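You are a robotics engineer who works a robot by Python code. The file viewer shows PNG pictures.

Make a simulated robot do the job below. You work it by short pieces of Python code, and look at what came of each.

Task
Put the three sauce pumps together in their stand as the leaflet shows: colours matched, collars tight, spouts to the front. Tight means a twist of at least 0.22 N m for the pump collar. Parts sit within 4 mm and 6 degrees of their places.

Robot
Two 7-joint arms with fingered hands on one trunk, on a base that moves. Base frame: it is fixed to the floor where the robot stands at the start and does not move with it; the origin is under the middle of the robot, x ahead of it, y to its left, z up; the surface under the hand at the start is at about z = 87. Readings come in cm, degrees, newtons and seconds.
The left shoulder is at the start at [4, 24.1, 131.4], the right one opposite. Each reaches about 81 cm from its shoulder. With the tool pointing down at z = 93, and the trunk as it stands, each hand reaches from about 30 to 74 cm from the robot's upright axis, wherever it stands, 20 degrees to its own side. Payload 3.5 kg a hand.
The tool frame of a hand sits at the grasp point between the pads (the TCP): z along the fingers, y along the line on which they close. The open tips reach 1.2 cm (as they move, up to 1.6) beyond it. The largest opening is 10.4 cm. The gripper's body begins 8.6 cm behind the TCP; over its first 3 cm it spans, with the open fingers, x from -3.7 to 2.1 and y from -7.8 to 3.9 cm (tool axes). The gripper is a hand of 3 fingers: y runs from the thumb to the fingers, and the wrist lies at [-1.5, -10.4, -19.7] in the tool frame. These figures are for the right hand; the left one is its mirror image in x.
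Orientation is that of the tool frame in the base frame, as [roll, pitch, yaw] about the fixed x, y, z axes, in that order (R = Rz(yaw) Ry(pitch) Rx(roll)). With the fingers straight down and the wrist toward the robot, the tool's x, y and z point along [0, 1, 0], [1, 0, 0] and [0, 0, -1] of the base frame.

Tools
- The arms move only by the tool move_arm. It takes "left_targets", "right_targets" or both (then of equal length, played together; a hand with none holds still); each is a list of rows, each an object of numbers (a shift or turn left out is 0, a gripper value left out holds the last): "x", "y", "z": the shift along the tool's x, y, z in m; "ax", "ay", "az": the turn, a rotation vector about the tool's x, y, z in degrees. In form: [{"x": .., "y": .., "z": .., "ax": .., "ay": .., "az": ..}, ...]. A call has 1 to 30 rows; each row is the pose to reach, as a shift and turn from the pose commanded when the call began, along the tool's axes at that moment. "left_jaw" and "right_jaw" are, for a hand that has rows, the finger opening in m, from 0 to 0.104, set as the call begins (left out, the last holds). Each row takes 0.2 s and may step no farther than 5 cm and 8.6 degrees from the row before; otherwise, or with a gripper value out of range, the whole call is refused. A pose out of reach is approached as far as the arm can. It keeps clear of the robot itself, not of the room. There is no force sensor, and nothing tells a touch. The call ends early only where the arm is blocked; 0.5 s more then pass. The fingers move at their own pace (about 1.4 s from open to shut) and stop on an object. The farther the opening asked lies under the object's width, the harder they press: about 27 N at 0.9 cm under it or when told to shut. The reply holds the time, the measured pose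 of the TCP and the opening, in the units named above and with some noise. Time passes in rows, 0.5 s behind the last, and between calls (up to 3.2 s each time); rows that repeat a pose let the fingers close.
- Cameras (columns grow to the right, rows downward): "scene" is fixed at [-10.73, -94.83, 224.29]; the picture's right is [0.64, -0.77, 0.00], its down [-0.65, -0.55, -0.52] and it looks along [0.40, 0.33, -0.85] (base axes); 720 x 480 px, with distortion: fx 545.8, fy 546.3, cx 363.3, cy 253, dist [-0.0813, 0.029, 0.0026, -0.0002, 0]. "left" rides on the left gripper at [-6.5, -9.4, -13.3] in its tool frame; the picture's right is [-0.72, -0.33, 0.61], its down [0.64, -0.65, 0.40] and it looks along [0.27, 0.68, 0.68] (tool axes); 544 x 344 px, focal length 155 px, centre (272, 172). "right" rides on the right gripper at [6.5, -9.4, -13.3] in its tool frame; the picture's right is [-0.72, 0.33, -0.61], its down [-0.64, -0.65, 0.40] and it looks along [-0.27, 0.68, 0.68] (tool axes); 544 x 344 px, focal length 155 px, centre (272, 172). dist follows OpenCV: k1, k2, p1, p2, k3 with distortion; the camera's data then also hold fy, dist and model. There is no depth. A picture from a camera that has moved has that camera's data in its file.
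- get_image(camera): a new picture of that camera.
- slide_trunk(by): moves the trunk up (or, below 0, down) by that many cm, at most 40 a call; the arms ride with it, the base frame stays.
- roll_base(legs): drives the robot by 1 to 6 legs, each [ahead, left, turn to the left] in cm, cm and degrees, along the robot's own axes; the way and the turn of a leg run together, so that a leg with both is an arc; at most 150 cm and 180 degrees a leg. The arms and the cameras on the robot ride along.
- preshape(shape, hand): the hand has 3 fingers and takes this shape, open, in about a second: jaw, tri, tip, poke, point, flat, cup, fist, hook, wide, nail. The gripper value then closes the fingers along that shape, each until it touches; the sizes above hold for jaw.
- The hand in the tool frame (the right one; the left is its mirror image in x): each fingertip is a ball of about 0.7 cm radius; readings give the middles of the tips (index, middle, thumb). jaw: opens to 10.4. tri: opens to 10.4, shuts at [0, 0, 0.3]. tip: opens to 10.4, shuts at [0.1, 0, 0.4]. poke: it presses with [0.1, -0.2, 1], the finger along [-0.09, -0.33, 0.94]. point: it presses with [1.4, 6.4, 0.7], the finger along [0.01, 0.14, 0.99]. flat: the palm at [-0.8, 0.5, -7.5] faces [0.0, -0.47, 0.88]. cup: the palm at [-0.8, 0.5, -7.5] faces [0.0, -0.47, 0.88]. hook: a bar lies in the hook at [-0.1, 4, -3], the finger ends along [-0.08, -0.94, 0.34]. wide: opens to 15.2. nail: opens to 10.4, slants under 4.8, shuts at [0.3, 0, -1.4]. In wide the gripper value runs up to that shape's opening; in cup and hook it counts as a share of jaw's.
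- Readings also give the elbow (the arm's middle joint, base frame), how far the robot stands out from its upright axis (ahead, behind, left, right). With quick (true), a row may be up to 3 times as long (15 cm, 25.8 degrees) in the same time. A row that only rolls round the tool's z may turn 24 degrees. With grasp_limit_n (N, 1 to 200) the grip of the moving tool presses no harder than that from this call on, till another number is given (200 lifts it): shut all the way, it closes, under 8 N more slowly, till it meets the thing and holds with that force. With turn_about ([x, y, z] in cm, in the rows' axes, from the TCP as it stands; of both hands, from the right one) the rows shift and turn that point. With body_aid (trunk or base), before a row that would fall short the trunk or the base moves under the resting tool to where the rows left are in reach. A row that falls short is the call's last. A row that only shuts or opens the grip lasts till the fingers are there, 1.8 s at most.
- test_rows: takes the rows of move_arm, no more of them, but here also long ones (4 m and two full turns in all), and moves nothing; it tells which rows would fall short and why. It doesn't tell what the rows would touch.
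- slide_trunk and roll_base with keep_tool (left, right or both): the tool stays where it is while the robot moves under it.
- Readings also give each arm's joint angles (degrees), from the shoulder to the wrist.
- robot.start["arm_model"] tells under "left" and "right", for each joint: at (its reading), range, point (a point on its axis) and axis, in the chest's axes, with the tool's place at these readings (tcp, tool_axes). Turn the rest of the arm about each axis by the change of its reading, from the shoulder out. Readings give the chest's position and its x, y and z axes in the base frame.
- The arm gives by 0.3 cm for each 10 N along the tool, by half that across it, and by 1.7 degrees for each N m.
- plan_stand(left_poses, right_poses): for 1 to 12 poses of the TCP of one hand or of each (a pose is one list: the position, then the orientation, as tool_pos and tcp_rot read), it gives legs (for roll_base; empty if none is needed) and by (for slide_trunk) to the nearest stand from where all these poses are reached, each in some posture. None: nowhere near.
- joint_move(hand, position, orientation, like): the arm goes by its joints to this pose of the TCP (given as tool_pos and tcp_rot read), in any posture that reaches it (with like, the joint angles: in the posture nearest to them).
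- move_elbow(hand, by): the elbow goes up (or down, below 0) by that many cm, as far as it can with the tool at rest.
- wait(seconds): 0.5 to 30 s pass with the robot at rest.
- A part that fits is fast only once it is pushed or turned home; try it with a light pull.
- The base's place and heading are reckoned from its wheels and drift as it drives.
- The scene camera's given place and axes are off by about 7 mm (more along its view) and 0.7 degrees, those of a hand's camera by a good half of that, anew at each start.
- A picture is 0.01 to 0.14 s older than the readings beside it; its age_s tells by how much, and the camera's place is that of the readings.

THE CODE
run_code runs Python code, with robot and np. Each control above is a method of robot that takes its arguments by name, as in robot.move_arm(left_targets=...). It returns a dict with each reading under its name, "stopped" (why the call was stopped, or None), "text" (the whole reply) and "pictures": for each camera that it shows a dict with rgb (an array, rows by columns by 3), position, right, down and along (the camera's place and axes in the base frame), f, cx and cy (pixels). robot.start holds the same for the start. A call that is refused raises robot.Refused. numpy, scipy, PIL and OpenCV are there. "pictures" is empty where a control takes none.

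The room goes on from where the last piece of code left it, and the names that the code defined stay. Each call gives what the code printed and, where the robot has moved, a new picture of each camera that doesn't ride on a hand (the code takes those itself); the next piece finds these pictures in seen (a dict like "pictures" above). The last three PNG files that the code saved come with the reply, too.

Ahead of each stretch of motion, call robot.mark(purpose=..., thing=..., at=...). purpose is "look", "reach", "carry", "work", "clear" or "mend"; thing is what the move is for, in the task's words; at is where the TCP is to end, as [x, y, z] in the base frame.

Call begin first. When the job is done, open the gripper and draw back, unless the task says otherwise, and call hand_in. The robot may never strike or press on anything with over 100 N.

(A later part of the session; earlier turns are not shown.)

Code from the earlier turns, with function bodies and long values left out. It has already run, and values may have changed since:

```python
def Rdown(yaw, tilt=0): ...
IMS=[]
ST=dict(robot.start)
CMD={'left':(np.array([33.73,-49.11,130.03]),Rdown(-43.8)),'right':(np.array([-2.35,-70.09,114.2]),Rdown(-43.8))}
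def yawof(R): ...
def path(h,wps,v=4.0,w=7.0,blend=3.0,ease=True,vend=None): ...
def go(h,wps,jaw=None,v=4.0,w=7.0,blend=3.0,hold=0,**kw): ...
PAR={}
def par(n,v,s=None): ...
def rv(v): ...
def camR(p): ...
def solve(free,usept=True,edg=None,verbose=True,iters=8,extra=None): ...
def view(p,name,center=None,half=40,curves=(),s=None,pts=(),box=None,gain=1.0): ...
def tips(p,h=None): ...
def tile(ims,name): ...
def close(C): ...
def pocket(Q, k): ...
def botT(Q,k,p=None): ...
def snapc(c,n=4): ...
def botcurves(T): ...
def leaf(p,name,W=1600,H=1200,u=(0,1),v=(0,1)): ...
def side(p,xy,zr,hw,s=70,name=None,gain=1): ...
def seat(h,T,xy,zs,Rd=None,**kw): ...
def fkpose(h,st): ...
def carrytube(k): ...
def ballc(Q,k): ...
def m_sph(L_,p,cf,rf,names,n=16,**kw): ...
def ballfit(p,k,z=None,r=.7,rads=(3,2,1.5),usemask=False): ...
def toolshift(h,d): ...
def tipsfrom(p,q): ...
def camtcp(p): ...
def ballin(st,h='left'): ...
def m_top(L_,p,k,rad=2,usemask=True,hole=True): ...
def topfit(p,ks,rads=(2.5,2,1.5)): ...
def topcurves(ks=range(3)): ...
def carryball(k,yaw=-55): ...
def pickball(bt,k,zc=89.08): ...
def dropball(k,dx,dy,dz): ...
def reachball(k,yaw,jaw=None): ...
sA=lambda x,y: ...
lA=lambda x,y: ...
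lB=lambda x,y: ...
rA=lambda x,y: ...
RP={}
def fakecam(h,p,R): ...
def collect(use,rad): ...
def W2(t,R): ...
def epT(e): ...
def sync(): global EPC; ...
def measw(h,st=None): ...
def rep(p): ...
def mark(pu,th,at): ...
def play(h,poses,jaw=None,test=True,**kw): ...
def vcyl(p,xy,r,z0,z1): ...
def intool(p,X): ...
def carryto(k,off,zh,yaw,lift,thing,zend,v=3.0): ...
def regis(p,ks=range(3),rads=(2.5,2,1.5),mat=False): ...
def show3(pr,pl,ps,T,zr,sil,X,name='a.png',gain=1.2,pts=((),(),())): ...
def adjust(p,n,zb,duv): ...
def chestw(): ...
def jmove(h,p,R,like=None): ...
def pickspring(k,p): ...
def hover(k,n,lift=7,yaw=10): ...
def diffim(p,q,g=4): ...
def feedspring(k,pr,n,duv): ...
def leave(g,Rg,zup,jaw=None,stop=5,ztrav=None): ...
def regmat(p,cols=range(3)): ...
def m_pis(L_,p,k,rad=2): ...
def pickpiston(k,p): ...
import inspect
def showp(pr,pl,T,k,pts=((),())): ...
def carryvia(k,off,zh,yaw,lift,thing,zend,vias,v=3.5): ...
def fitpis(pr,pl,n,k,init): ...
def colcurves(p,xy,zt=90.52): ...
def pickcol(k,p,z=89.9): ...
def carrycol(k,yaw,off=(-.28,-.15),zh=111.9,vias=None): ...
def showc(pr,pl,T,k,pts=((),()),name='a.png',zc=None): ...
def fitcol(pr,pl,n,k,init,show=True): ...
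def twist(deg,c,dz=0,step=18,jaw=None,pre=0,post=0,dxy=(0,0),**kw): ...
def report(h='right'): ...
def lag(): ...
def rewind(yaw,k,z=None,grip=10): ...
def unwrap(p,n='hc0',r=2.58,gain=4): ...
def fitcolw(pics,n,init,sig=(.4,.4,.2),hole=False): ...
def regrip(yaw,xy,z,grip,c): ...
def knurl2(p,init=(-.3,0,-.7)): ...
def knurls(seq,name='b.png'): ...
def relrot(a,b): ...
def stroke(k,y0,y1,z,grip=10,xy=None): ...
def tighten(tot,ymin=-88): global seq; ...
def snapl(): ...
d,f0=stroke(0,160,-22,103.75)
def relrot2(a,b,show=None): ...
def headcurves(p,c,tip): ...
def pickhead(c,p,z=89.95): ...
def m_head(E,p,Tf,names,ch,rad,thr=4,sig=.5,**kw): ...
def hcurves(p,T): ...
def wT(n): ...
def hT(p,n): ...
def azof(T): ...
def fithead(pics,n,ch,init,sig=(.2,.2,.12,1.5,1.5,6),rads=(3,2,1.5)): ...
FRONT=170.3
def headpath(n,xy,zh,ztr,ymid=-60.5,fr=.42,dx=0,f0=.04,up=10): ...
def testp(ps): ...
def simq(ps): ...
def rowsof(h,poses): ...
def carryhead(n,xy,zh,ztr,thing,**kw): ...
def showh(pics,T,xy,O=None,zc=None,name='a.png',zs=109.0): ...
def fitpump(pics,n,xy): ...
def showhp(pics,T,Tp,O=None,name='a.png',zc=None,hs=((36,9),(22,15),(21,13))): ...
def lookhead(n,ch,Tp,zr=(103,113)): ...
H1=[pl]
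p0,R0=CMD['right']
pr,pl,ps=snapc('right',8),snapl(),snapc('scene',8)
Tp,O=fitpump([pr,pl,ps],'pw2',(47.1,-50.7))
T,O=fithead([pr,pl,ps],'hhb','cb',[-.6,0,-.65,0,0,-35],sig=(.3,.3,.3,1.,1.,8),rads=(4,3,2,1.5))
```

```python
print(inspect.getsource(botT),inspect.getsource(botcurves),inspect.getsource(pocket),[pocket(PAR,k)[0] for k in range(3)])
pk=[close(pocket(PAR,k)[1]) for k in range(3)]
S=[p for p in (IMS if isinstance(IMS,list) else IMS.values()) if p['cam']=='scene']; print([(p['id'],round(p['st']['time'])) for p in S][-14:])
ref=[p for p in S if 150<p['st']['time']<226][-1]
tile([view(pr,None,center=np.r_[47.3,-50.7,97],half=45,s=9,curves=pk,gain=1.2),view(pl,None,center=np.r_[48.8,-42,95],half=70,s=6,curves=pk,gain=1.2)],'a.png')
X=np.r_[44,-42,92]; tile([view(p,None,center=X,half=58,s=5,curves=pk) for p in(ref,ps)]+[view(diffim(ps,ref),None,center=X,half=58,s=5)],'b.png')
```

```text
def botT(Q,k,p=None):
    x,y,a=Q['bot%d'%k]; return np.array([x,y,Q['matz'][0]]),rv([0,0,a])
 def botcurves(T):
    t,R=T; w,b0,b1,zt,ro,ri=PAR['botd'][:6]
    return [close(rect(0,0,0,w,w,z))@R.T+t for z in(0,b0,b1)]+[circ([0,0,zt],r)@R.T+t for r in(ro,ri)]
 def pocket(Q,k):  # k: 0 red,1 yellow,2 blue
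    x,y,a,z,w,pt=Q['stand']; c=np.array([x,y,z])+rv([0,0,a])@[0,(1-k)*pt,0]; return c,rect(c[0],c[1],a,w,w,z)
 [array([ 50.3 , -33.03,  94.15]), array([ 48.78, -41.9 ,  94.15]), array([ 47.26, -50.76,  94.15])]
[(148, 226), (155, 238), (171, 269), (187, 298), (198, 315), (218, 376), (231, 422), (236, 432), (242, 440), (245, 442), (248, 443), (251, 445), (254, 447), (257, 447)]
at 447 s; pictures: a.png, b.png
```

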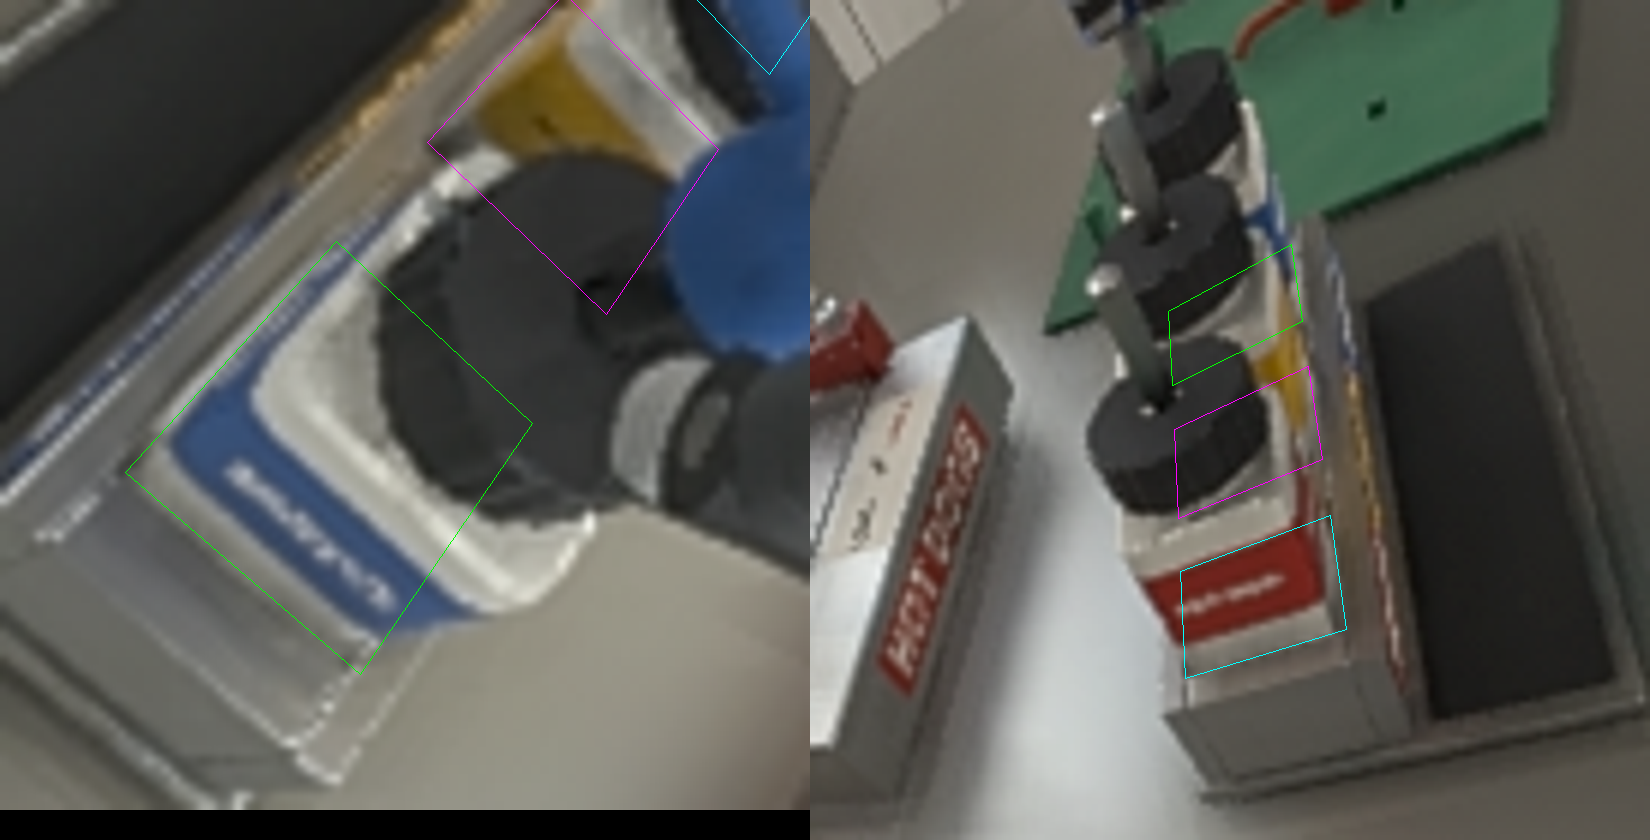

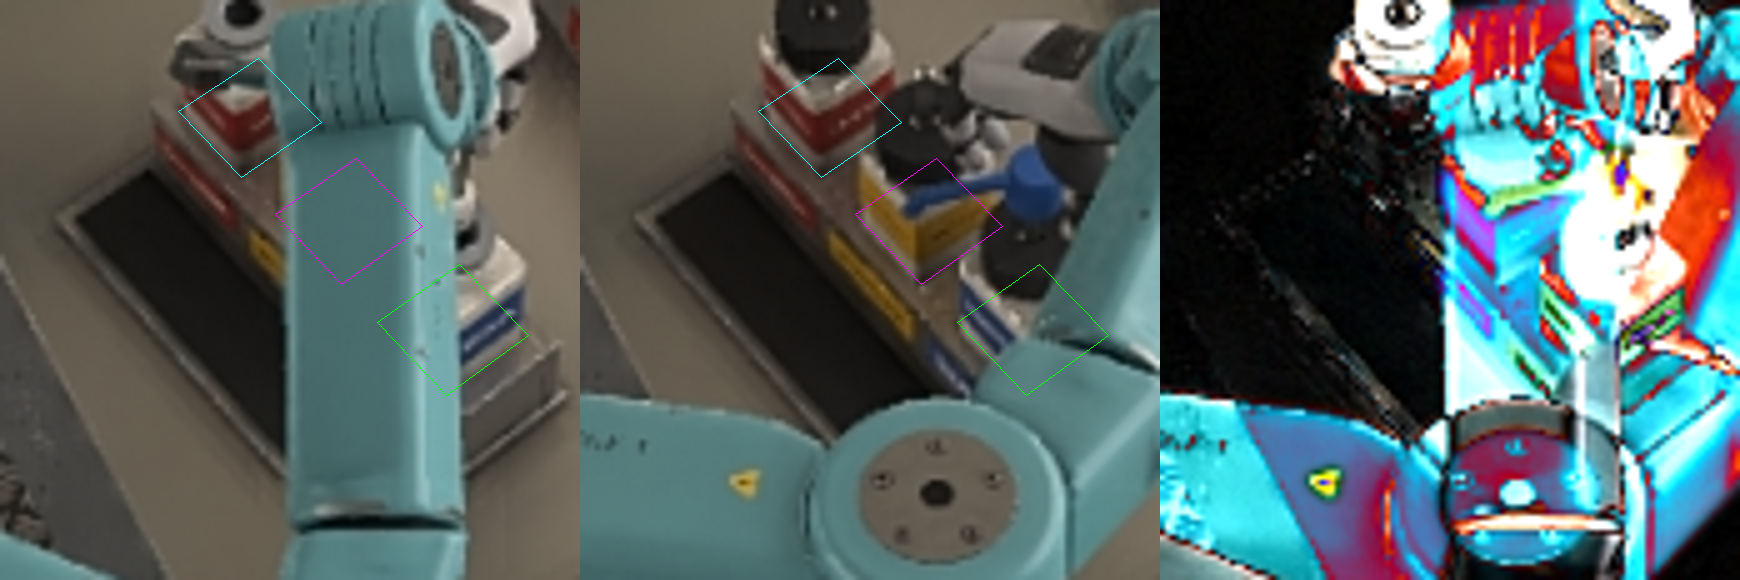

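```python
CH=(-.22,-.05); mark('mend','blue pump head',[46.9,-50.7,109.6])
p0,R0=CMD['right']; cw=p0+R0@np.r_[CH,0]
twist(24,CH,step=12,dxy=np.array([47.1,-50.78])-cw[:2],dz=.08)
play('right',[CMD['right']]*2,jaw=0,grasp_limit_n=9); print(ST['right_fingertips'])
pr=snapc('right',6); regis(pr,ks=[]); ps=snapc('scene',6)
T,O=fithead([pr,ps],'hhb','cb',[-.3,-.1,-.7,0,0,-14],sig=(.2,.2,.08,.7,.7,6)); d=FRONT-azof(T)
assert 20<d<42
twist(-d,CH,step=12); pa=snapl()
p0,R0=CMD['right']; play('right',[(p0+[0,0,.18],R0),(p0+[0,0,.35],R0)])
pr,pl,ps,T=lookhead('hhb','cb',Tp); tile([side(p,Tp[0][:2],(100,113),3.5,s=65,gain=1.3) for p in(pa,pl)],'b.png')
Tq,_=fitpump([pr,pl,ps],'tmpp',Tp[0][:2])
```

```text
Traceback (most recent call last):
  File "code144", line 3, in <module>
    twist(24,CH,step=12,dxy=np.array([47.1,-50.78])-cw[:2],dz=.08)
    ~~~~~^^^^^^^^^^^^^^^^^^^^^^^^^^^^^^^^^^^^^^^^^^^^^^^^^^^^^^^^^
  File "code101", line 10, in twist
    r=upd(robot.move_arm(**a,**kw)); R1=R0@rv([0,0,deg]); CMD['right']=(p0+R0@(c+[d[0],d[1],dz])-R1@c,R1); report();
          ~~~~~~~~~~~~~~^^^^^^^^^^
Refused: row 2 steps farther than a row can; nothing moved
at 447 s; pictures: scene
```

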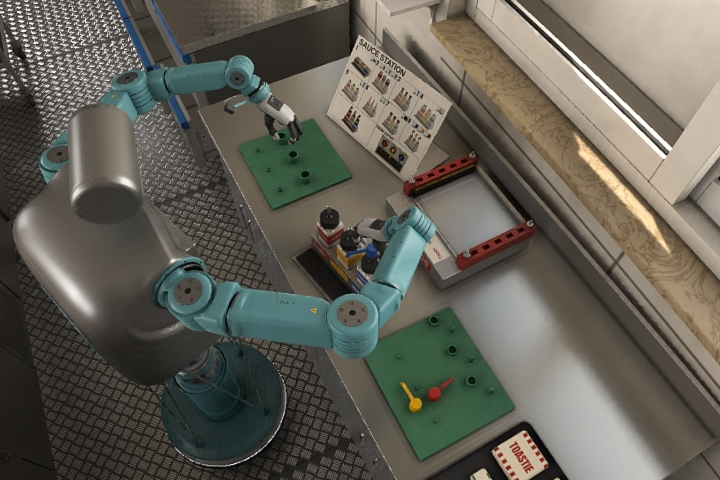

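```python
p0,R0=CMD['right']; cw=p0+R0@np.r_[CH,0]
twist(24,CH,step=8.2,dxy=np.array([47.1,-50.78])-cw[:2],dz=.08)
play('right',[CMD['right']]*2,jaw=0,grasp_limit_n=9); print(ST['right_fingertips'])
pr=snapc('right',6); regis(pr,ks=[]); ps=snapc('scene',6)
T,O=fithead([pr,ps],'hhb','cb',[-.3,-.1,-.7,0,0,-14],sig=(.2,.2,.08,.7,.7,6)); d=FRONT-azof(T)
assert 20<d<42
twist(-d,CH,step=12); pa=snapl()
p0,R0=CMD['right']; play('right',[(p0+[0,0,.18],R0),(p0+[0,0,.35],R0)])
pr,pl,ps,T=lookhead('hhb','cb',Tp); tile([side(p,Tp[0][:2],(100,113),3.5,s=65,gain=1.3) for p in(pa,pl)],'b.png')
Tq,_=fitpump([pr,pl,ps],'tmpp',Tp[0][:2])
```

```text
t 448.4 cmd [ 46.92 -50.64 109.61] yaw 64.1 err [-0.08 -0.06 -0.01] [0.01 0.02 0.05] fk [-0.07  0.17  0.09] [ 0.07 -0.12  0.02] w 4.86 q [ 102   70 -106   96  122  -55  -52] [[0.6, 3.08, 0.43], [-1.1, 3.13, 0.42], [0.02, -3.16, 0.3]]
t 450.1 right rows 2 cmd [ 46.92 -50.64 109.61] yaw 64.1 err [-0.03 -0.08 -0.01] [0.01 0.02 0.15] fk [-0.03  0.19  0.1 ] [ 0.14 -0.14  0.18] w 2.34 q [ 102   70 -106   96  122  -56  -52] chz 131.96
  NOTE ["right joints allow a turn about the tool's z of: [190.0, -140.0]"]
[[0.62, 1.79, 0.48], [-1.05, 1.7, 0.41], [0.09, -2.15, 0.33]]
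n 50 med|r| 0.72
  hhb [ -0.28  -0.1   -0.73   0.13  -0.03 -17.28] +- [0.04 0.07 0.07 0.69 0.67 1.12]
origin [ 47.08 -50.88 110.27] axis [ 0.   -0.02  1.  ] spout az 137.0 foot [ 47.08 -50.83 107.85]
t 451.4 cmd [ 46.88 -50.76 109.6 ] yaw 97.4 err [-0.01  0.1  -0.03] [ 0.29  0.02 -0.1 ] fk [0.02 0.12 0.15] [ 0.29 -0.05  0.08] w 2.13 q [  97   59 -101   78  132  -78  -88] [[0.65, 1.65, 0.45], [-1.05, 1.7, 0.41], [-0.01, -2.12, 0.29]]
t 452.3 right rows 2 cmd [ 46.88 -50.76 109.95] yaw 97.4 err [-0.08 -0.04  0.01] [ 0.18  0.1  -0.1 ] fk [0.09 0.02 0.04] [ 0.18 -0.05 -0.19] w 2.28 q [  97   59 -101   78  132  -78  -87] chz 132.28
  NOTE ["right joints allow a turn about the tool's z of: [230.0, -100.0]"]
[[0.65, 1.65, 0.45], [-1.05, 1.7, 0.41], [-0.01, -2.12, 0.29]]
n 74 med|r| 0.69
  hhb [ -0.32  -0.14  -0.68   1.24   0.79 -16.07] +- [0.03 0.04 0.04 1.36 1.08 1.13]
origin [ 47.17 -50.9  110.61] axis [ 0.02 -0.    1.  ] spout az 171.2 foot [ 47.13 -50.9  108.19]
n 87 med|r| 0.58
  tmpp [ 47.   -50.89 104.55   0.28   0.66] +- [0.02 0.03 0.03 0.61 0.35]
stem top [ 47.06 -50.92 109.25]
at 453 s; pictures: scene, a.png, b.png
```

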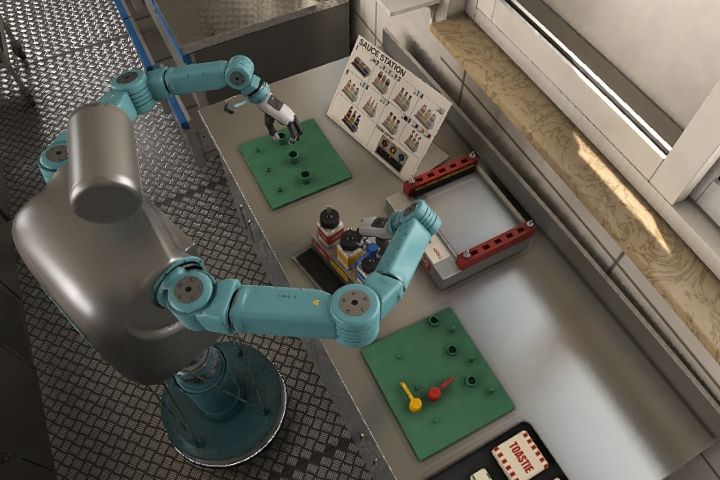

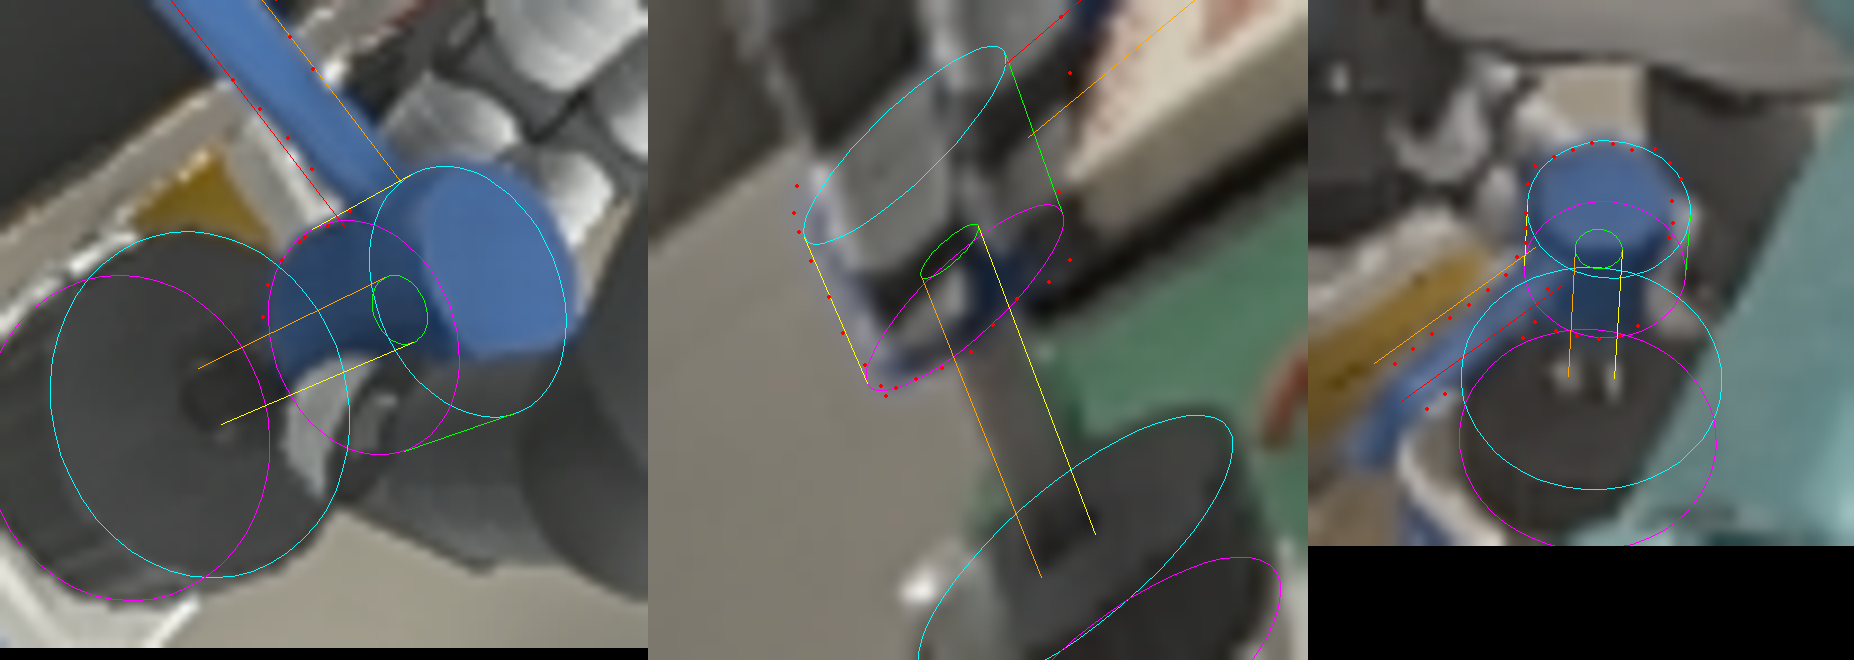

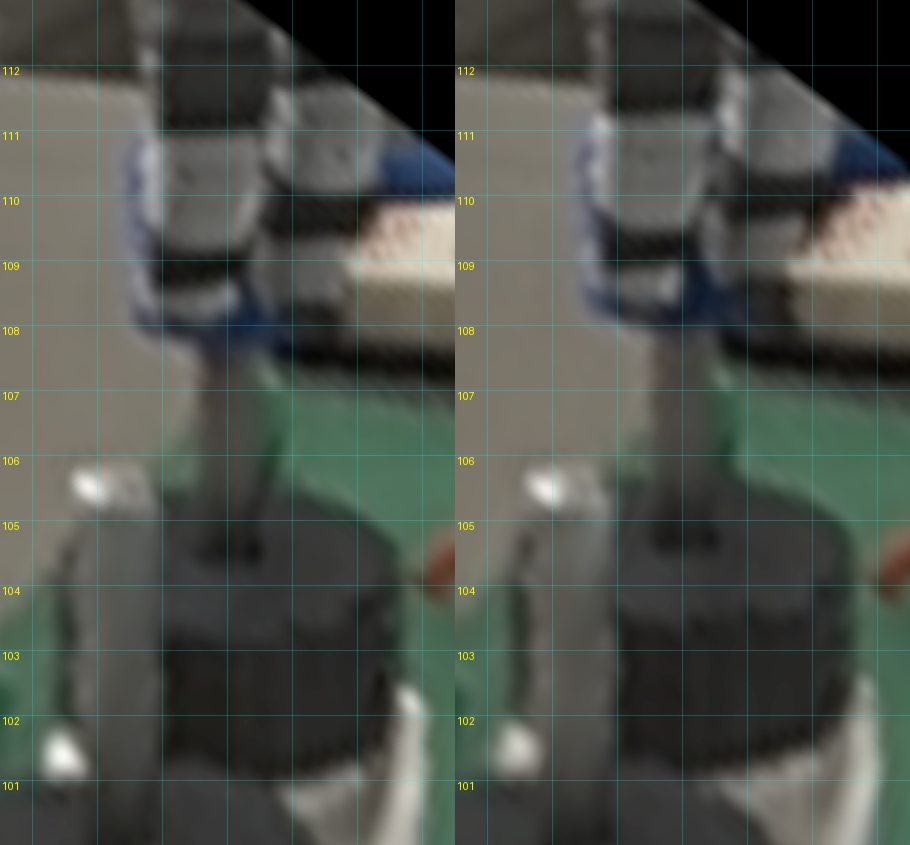

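```python
twist(1.2,CH,step=8,dz=.38,dxy=(0,.06))
mark('clear','blue pump head',CMD['right'][0]+[0,0,4])
play('right',[CMD['right']]*2,jaw=4.5)
pr,pl,ps,T=lookhead('hhb','cb',Tp)
assert abs(azof(T)-170)<3
Rg=Rdown(-99); g=np.r_[RP['Hr'][:2],89.95]-Rg@[-.2,-.1,0]
mark('reach','red pump head',g); p0,R0=CMD['right']; y0=yawof(R0)
ps_=path('right',[(np.r_[p0[:2],113.3],R0),(np.r_[44.5,-58,113.3],Rdown(y0-.36*(y0+99))),(np.r_[38,-73,105],Rdown(y0-.75*(y0+99))),(g+[0,0,8],Rg),(g+[0,0,4.5],Rg)],4.2,8.4,2.5); print(len(ps_))
Q=simq(ps_); print(Q[::3].round())
print(robot.test_rows(right_targets=rowsof('right',ps_[:30]))['text'][:200])
```

```text
t 453.7 cmd [ 46.87 -50.68 109.57] yaw 96.2 err [-0.1  -0.01 -0.07] [0.29 0.08 0.1 ] fk [0.04 0.12 0.1 ] [ 0.2  -0.03  0.12] w 2.4 q [  97   60 -101   79  132  -77  -87] [[0.62, 1.72, 0.26], [-1.19, 1.71, 0.34], [-0.01, -2.12, 0.29]]
t 455.2 right rows 2 cmd [ 46.87 -50.68 109.57] yaw 96.2 err [-0.1  -0.01 -0.09] [0.29 0.08 0.1 ] fk [0.02 0.04 0.08] [ 0.21 -0.03  0.02] w 4.4 q [  97   60 -101   79  132  -77  -87] chz 132.28
  NOTE ["right joints allow a turn about the tool's z of: [220.0, -110.0]"]
[[0.59, 2.89, 0.32], [-1.15, 3.05, 0.42], [0.03, -3.13, 0.32]]
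n 81 med|r| 0.79
  hhb [ -0.28  -0.07  -0.88   1.79   1.67 -16.13] +- [0.03 0.04 0.04 1.37 1.04 1.07]
origin [ 47.07 -50.77 110.33] axis [0.03 0.01 1.  ] spout az 170.1 foot [ 47.01 -50.79 107.91]
27
[[  99.   60. -101.   79.  132.  -80.  -84.]
 [ 103.   70. -102.   90.  127.  -69.  -64.]
 [ 106.   80. -104.  101.  114.  -58.  -37.]
 [ 108.   87. -104.  111.   94.  -54.   -5.]
 [ 106.   95. -106.  117.   73.  -53.   25.]
 [ 104.   98. -109.  119.   56.  -58.   53.]
 [ 102.   97. -113.  116.   46.  -67.   78.]
 [ 100.   92. -117.  108.   44.  -73.  100.]
 [  95.   85. -120.   92.   52.  -75.  118.]]
every row is in reach
right fingertips at the last pose, as now bent (base frame): [[34.1, -85.7, 94.1], [32.4, -85.6, 94.1], [34.5, -79.7, 94.2]]
at 455 s; pictures: scene, a.png
```

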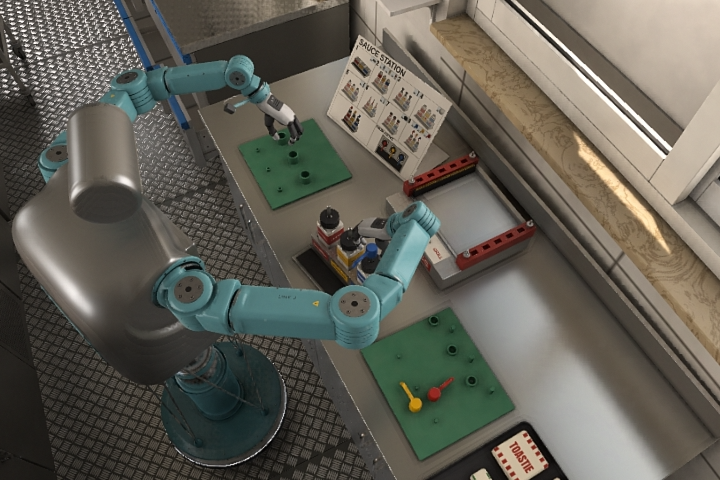

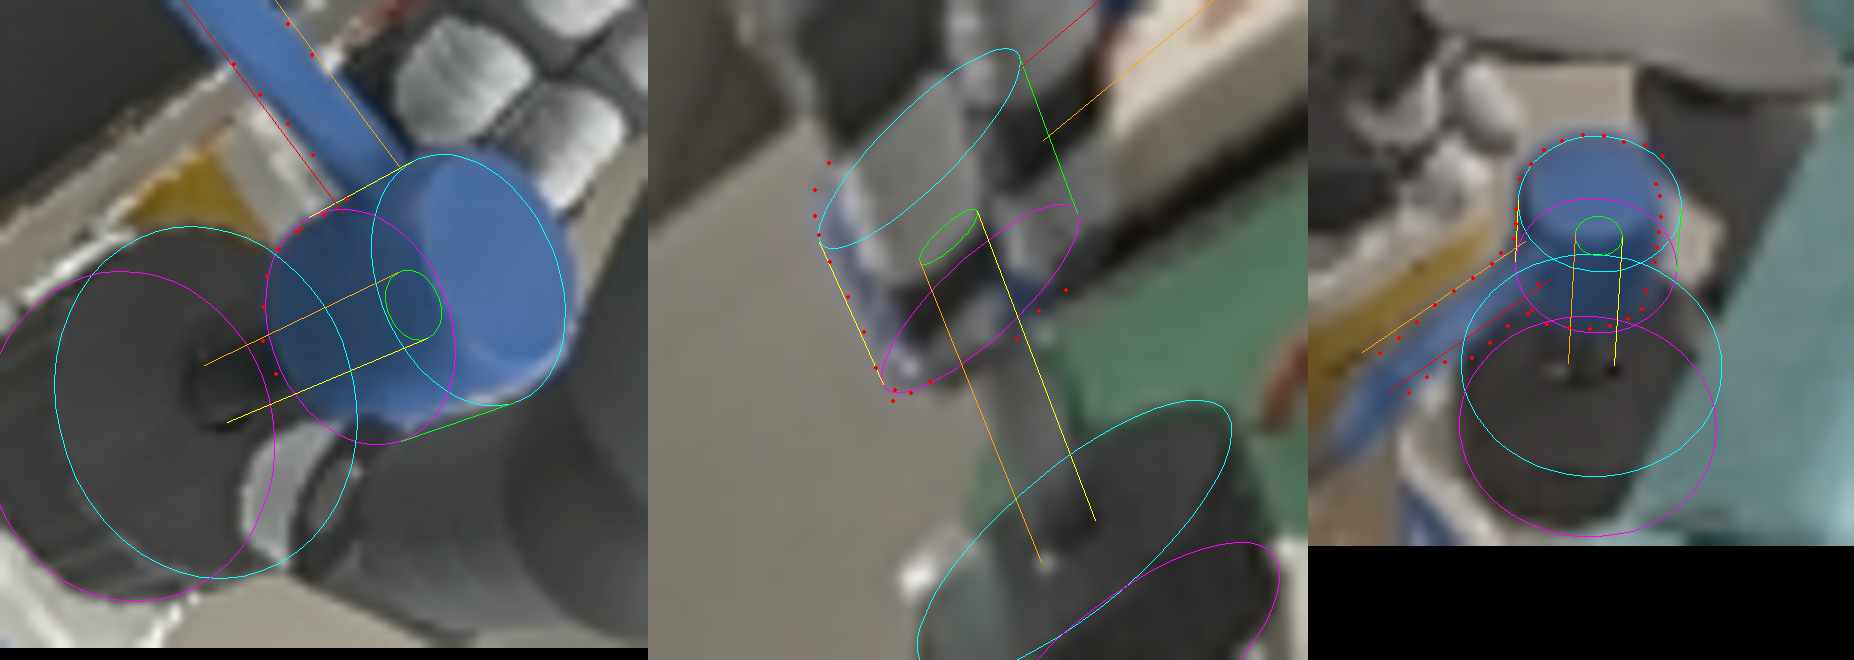

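```python
print([(p.round(2),round(yawof(R),1)) for p,R in ps_[:3]])
assert np.linalg.norm(ps_[0][0][:2]-p0[:2])<.3 and ps_[1][0][2]>112.8
play('right',ps_)
pr=snapc('right',8); pl=snapl(); ps=snapc('scene',8); regmat(pr,cols=[])
def fitw(pics,n,ch,init,sig=(.3,.3,.05,5),rads=(3,2,1.5)):
    par(n,init,sig)
    for rad in rads:
        E=[]; O=[m_head(E,p,wT(n),[n],ch,rad) for p in pics]; solve([n],usept=False,edg=E,verbose=rad==rads[-1])
    return wT(n)(PAR),O
T,O=fitw([pr],'Hwr','cr',[34.24,-82.44,90.52,-10.5]); print(intool(pr,T[0]))
Tb_,Ob=fitw([ps,pl],'Hfb','cb',[47.07,-50.77,110.33,170],sig=(.3,.3,.2,5))
tile([view(pr,None,center=T[0],half=70,s=6,gain=1.3,curves=hcurves(pr,T)+tips(pr),pts=O[0]),view(ps,None,center=np.r_[47,-44,104],half=52,s=8,curves=hcurves(ps,Tb_),pts=Ob[0])],'a.png')
```

```text
[(array([ 46.87, -50.69, 111.98]), np.float64(96.2)), (array([ 46.68, -51.27, 113.3 ]), np.float64(90.5)), (array([ 46.41, -52.13, 113.3 ]), np.float64(82.3))]
t 461.1 right rows 27 cmd [ 34.42 -82.57  94.45] yaw -99.0 err [-0.1  -0.08  0.06] [-0.08  0.11 -0.23] fk [-0.06 -0.06  0.11] [-0.11  0.17 -0.18] w 4.46 q [  85   81 -117   87   52  -71  122] chz 132.34
  NOTE ["right joints allow a turn about the tool's z of: [70.0, -70.0]"]
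[ 0.05  0.02 -0.07  0.04 -0.07  0.03]
n 39 med|r| 0.62
  Hwr [ 34.17 -82.34  90.49 -10.93] +- [0.03 0.03 0.05 0.45]
[-0.22 -0.28  4.  ]
n 71 med|r| 0.67
  Hfb [ 46.86 -50.66 110.34 172.71] +- [0.03 0.04 0.03 0.82]
at 461 s; pictures: scene, a.png
```

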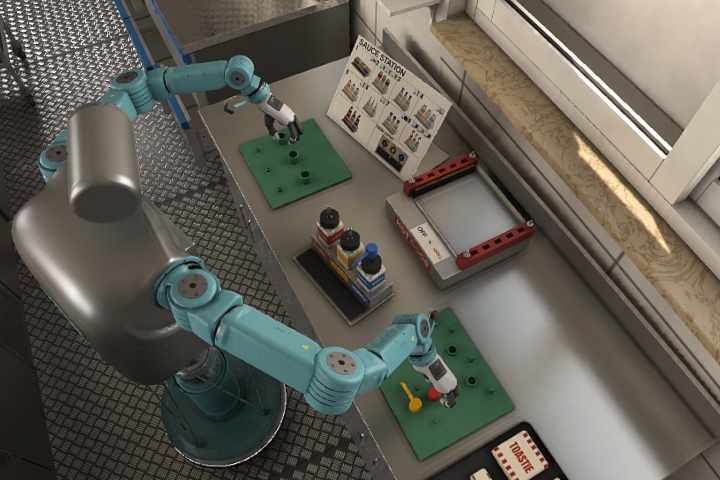

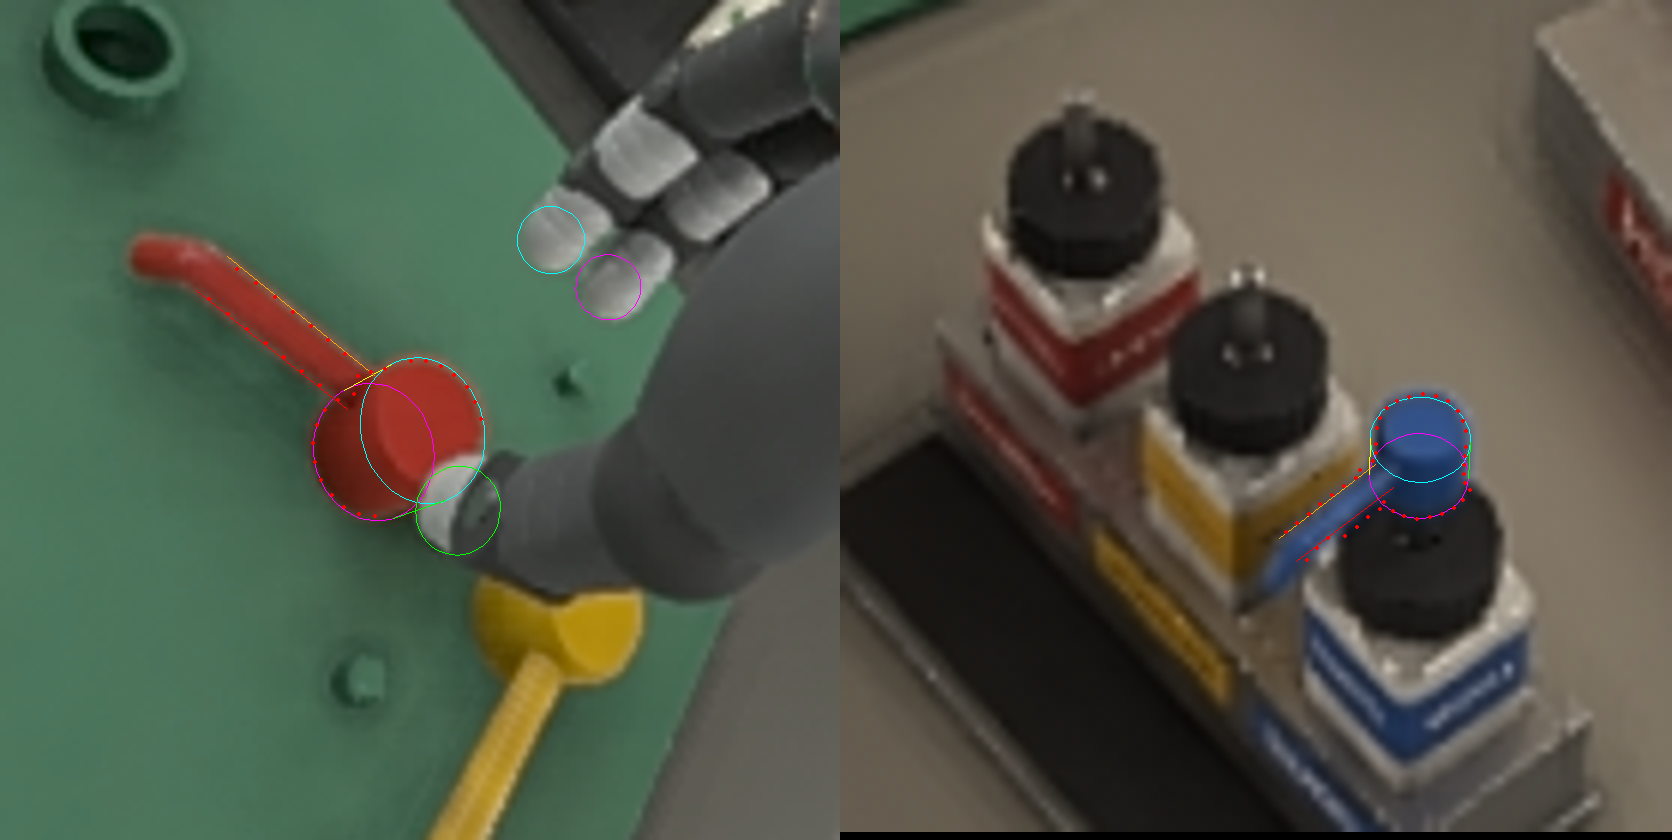

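```python
def pickhead(c,p,z=89.9,off=(-.06,-.12),grip=14):
    t=intool(p,c); p0,R0=CMD['right']; p1=p0+R0@[t[0]-off[0],t[1]-off[1],0]
    go('right',[(np.r_[p1[:2],z],R0)],v=2.4); ra=snapc('right')
    play('right',[CMD['right']]*2,jaw=0,grasp_limit_n=grip); print(ST['right_fingertips'],ballin(ST,'right')); rb=snapc('right',6)
    return ra,rb
ra,rb=pickhead(T[0],pr)
T,O=fithead([rb],'hhr','cr',[-.2,-.15,-.6,0,0,-2],sig=(.2,.2,.08,1,1,5))
Tp0,O0=fitpump([pl,ps],'pw0',(50.4,-32.95))
tile([view(q,None,box=(190,130,320,260),s=7,gain=1.3,curves=hcurves(q,T)) for q in(ra,rb)],'a.png')
```

```text
t 461.9 right rows 2 cmd [ 34.28 -82.39  89.9 ] yaw -99.0 err [ 0.01 -0.16 -0.05] [-0.08  0.11 -0.13] fk [0.01 0.06 0.08] [-0.06  0.23 -0.13] w 4.46 q [  78   76 -118   82   52  -64  126] chz 132.34
  NOTE ["right joints allow a turn about the tool's z of: [60.0, -70.0]"]
t 463.7 right rows 2 cmd [ 34.28 -82.39  89.9 ] yaw -99.0 err [ 0.01 -0.18 -0.06] [-0.08  0.11 -0.13] fk [0.07 0.05 0.08] [-0.08  0.16 -0.01] w 2.26 q [  78   76 -118   82   52  -64  126] chz 132.34
  NOTE ["right joints allow a turn about the tool's z of: [60.0, -70.0]"]
[[0.73, 1.89, 0.38], [-1.09, 1.85, 0.41], [0.01, -2.08, 0.34]] (array([-0.14, -0.  ]), np.float64(2.082609139149128))
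n 26 med|r| 0.67
  hhr [-0.23 -0.04 -0.6   0.29 -0.44 -2.  ] +- [0.05 0.08 0.08 0.98 0.97 1.06]
origin [ 34.03 -82.45  90.46] axis [ 0.01 -0.01  1.  ] spout az -11.1 foot [ 34.   -82.44  88.04]
n 78 med|r| 0.32
  pw0 [ 50.33 -33.05 104.44   0.26   0.03] +- [0.02 0.04 0.03 0.63 0.44]
stem top [ 50.33 -33.07 109.14]
at 464 s; pictures: scene, a.png
```

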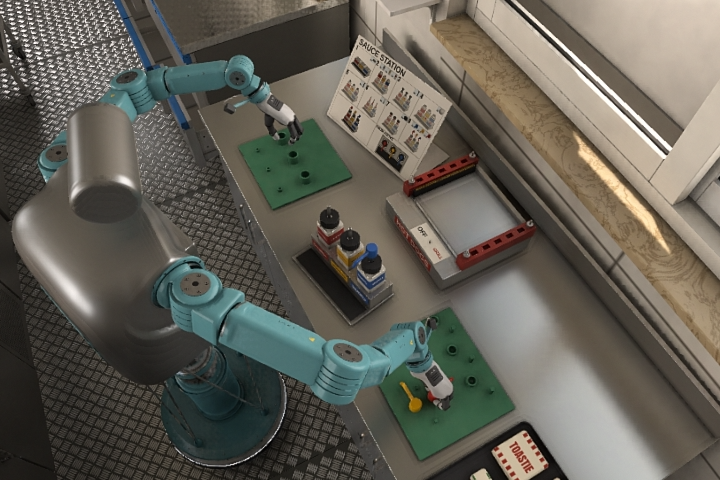

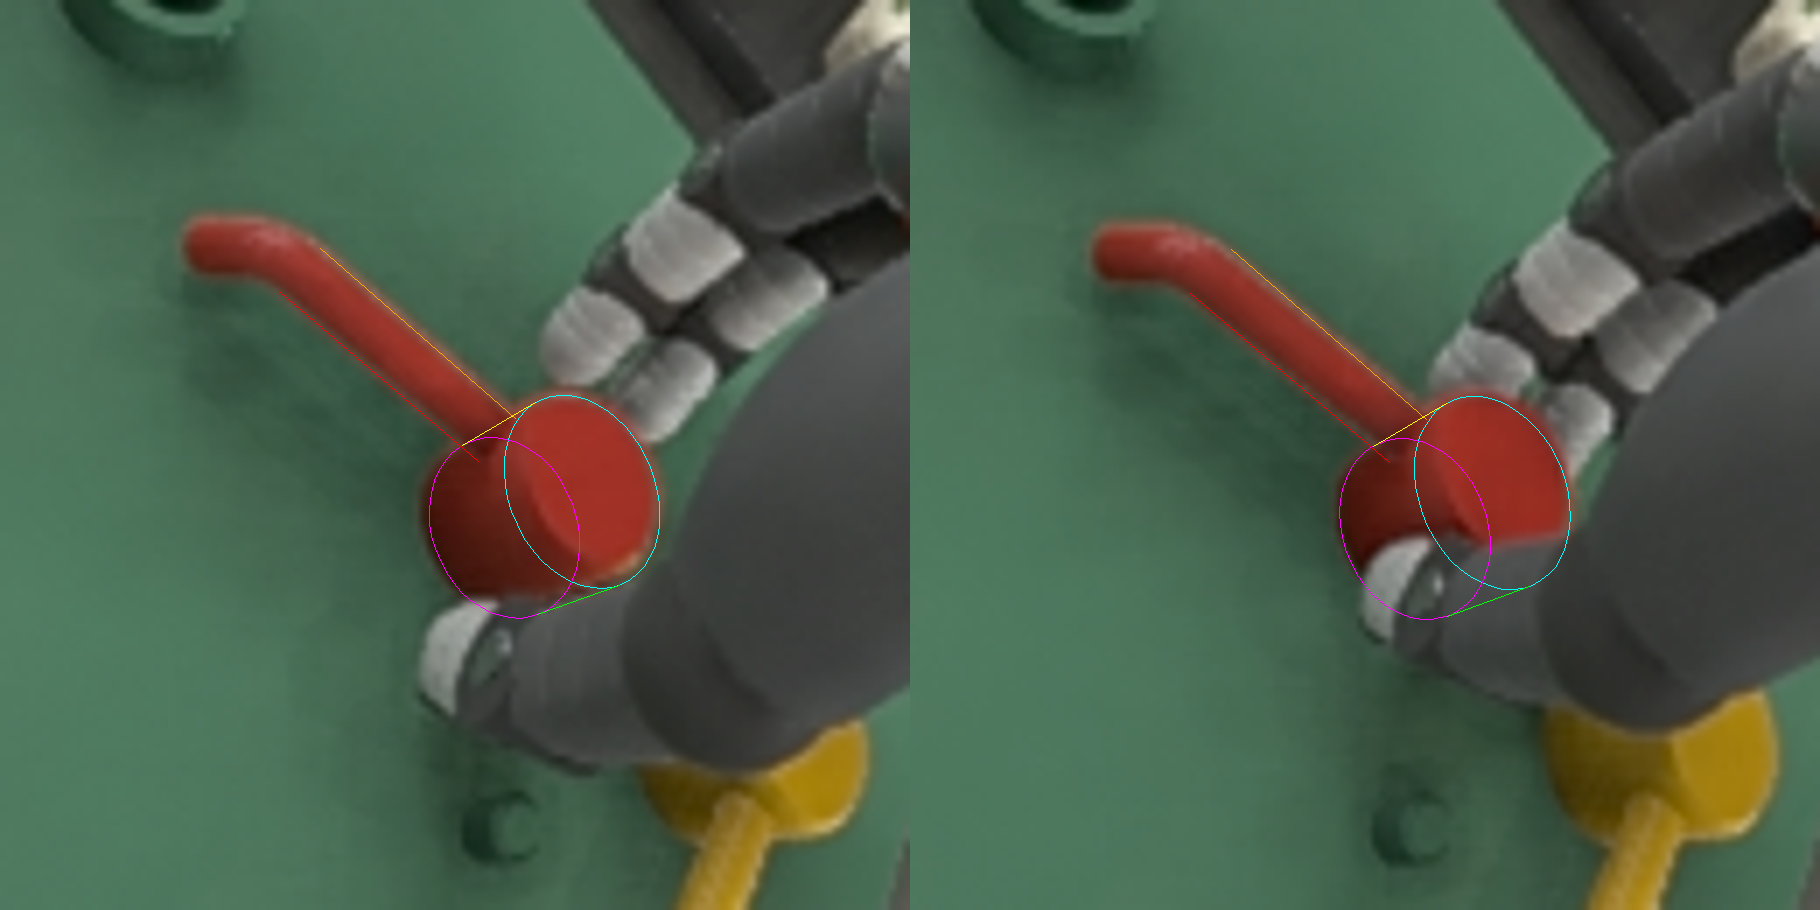

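```python
FRONT=169.8
pr,pl,ps=carryhead('hhr',(50.35,-33.03),111.6,114.6,'red pump head',fr=.42,ymid=-62,up=7)
regis(pr,ks=[])
T,O=fithead([pr,pl,ps],'hhr','cr',PAR['hhr'].copy(),sig=(.15,.15,.12,1.5,1.5,3))
Tp,O2=fitpump([pr,pl,ps],'pw0',(50.35,-33.03)); showhp([pr,pl,ps],T,Tp,[a+b for a,b in zip(O,O2)],hs=((36,9),(27,12),(21,13)))
side(pl,Tp[0][:2],(103,113),3.5,s=90,name='b.png',gain=1.3)
```

```text
26
t 469.4 right rows 26 cmd [ 50.13 -32.96 111.6 ] yaw 81.9 err [ 0.05  0.17 -0.06] [ 0.11  0.08 -0.18] fk [ 0.05  0.23 -0.  ] [ 0.03  0.04 -0.18] w 2.33 q [ 93  44 -90  91 114 -60 -43] chz 131.97
  NOTE ["right joints allow a turn about the tool's z of: [200.0, -130.0]"]
[[0.73, 1.89, 0.38], [-1.09, 1.85, 0.41], [0.01, -2.08, 0.34]]
n 88 med|r| 0.60
  hhr [-0.21  0.03 -0.65  2.07  0.69  0.28] +- [0.03 0.04 0.03 1.33 0.49 0.63]
origin [ 50.39 -32.87 112.15] axis [0.02 0.03 1.  ] spout az 172.0 foot [ 50.35 -32.95 109.73]
n 99 med|r| 0.40
  pw0 [ 50.37 -33.09 104.43   0.23   0.04] +- [0.02 0.02 0.03 0.61 0.42]
stem top [ 50.37 -33.11 109.13]
at 469 s; pictures: scene, a.png, b.png
```

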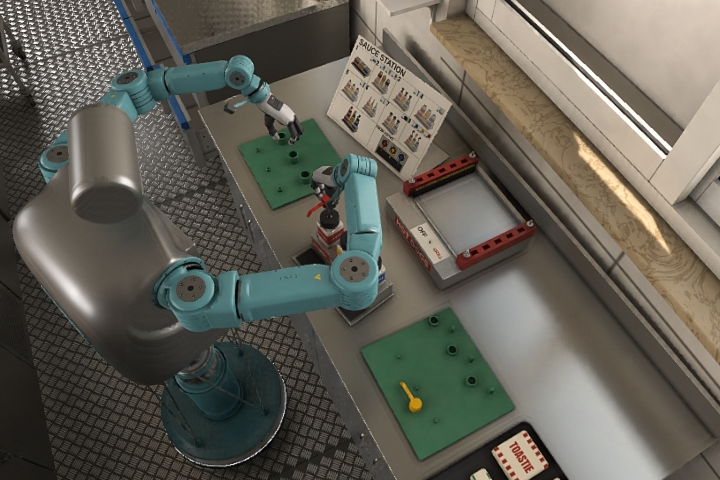

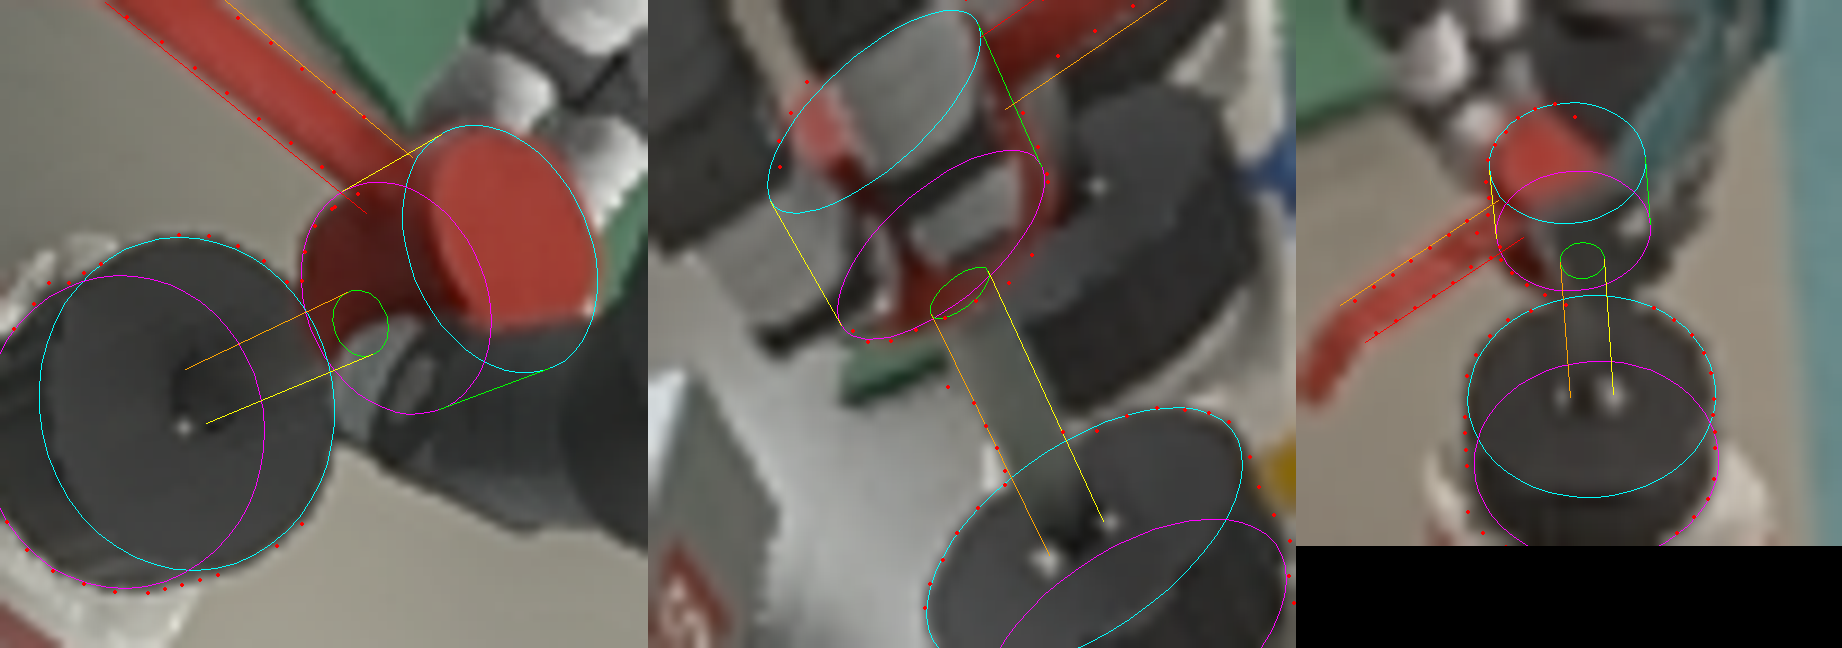

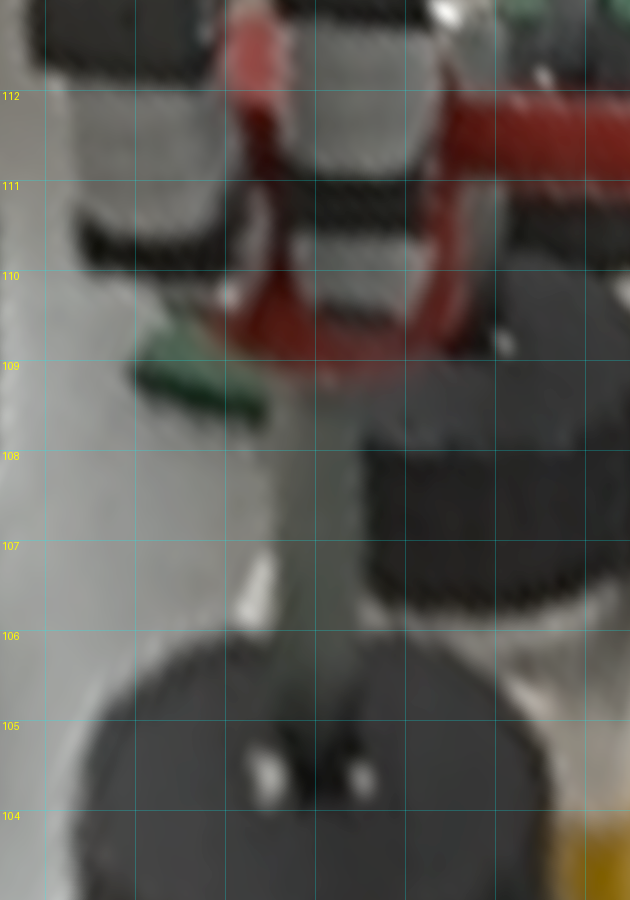

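```python
PAR['hhr'][3:5]=[1.0,.6]; T=hT(pr,'hhr')(PAR); Rd=rv([0,0,FRONT+.7])
seat('right',T,np.array([50.42,-33.06]),[111.8,111.4,111.0,110.7],Rd=Rd)
pr,pl,ps,T=lookhead('hhr','cr',Tp); H1=[pl]; side(pl,Tp[0][:2],(103,113),3.5,s=80,name='b.png',gain=1.3)
```

```text
t 470.6 right rows 4 cmd [ 50.16 -33.13 110.15] yaw 80.4 err [0.03 0.17 0.19] [-0.05 -0.34 -0.03] fk [0.09 0.24 0.25] [-0.02 -0.27  0.03] w 2.35 q [ 92  45 -92  93 113 -57 -43] chz 132.01
  NOTE ["right joints allow a turn about the tool's z of: [210.0, -130.0]"]
[[0.54, 1.78, 0.41], [-1.09, 1.85, 0.41], [0.05, -1.9, 0.27]]
n 86 med|r| 0.67
  hhr [-0.19  0.01 -0.78  2.45  1.36  0.4 ] +- [0.03 0.05 0.03 1.34 0.5  0.68]
origin [ 50.39 -33.06 111.13] axis [0.01 0.02 1.  ] spout az 170.7 foot [ 50.36 -33.12 108.71]
at 471 s; pictures: scene, a.png, b.png
```

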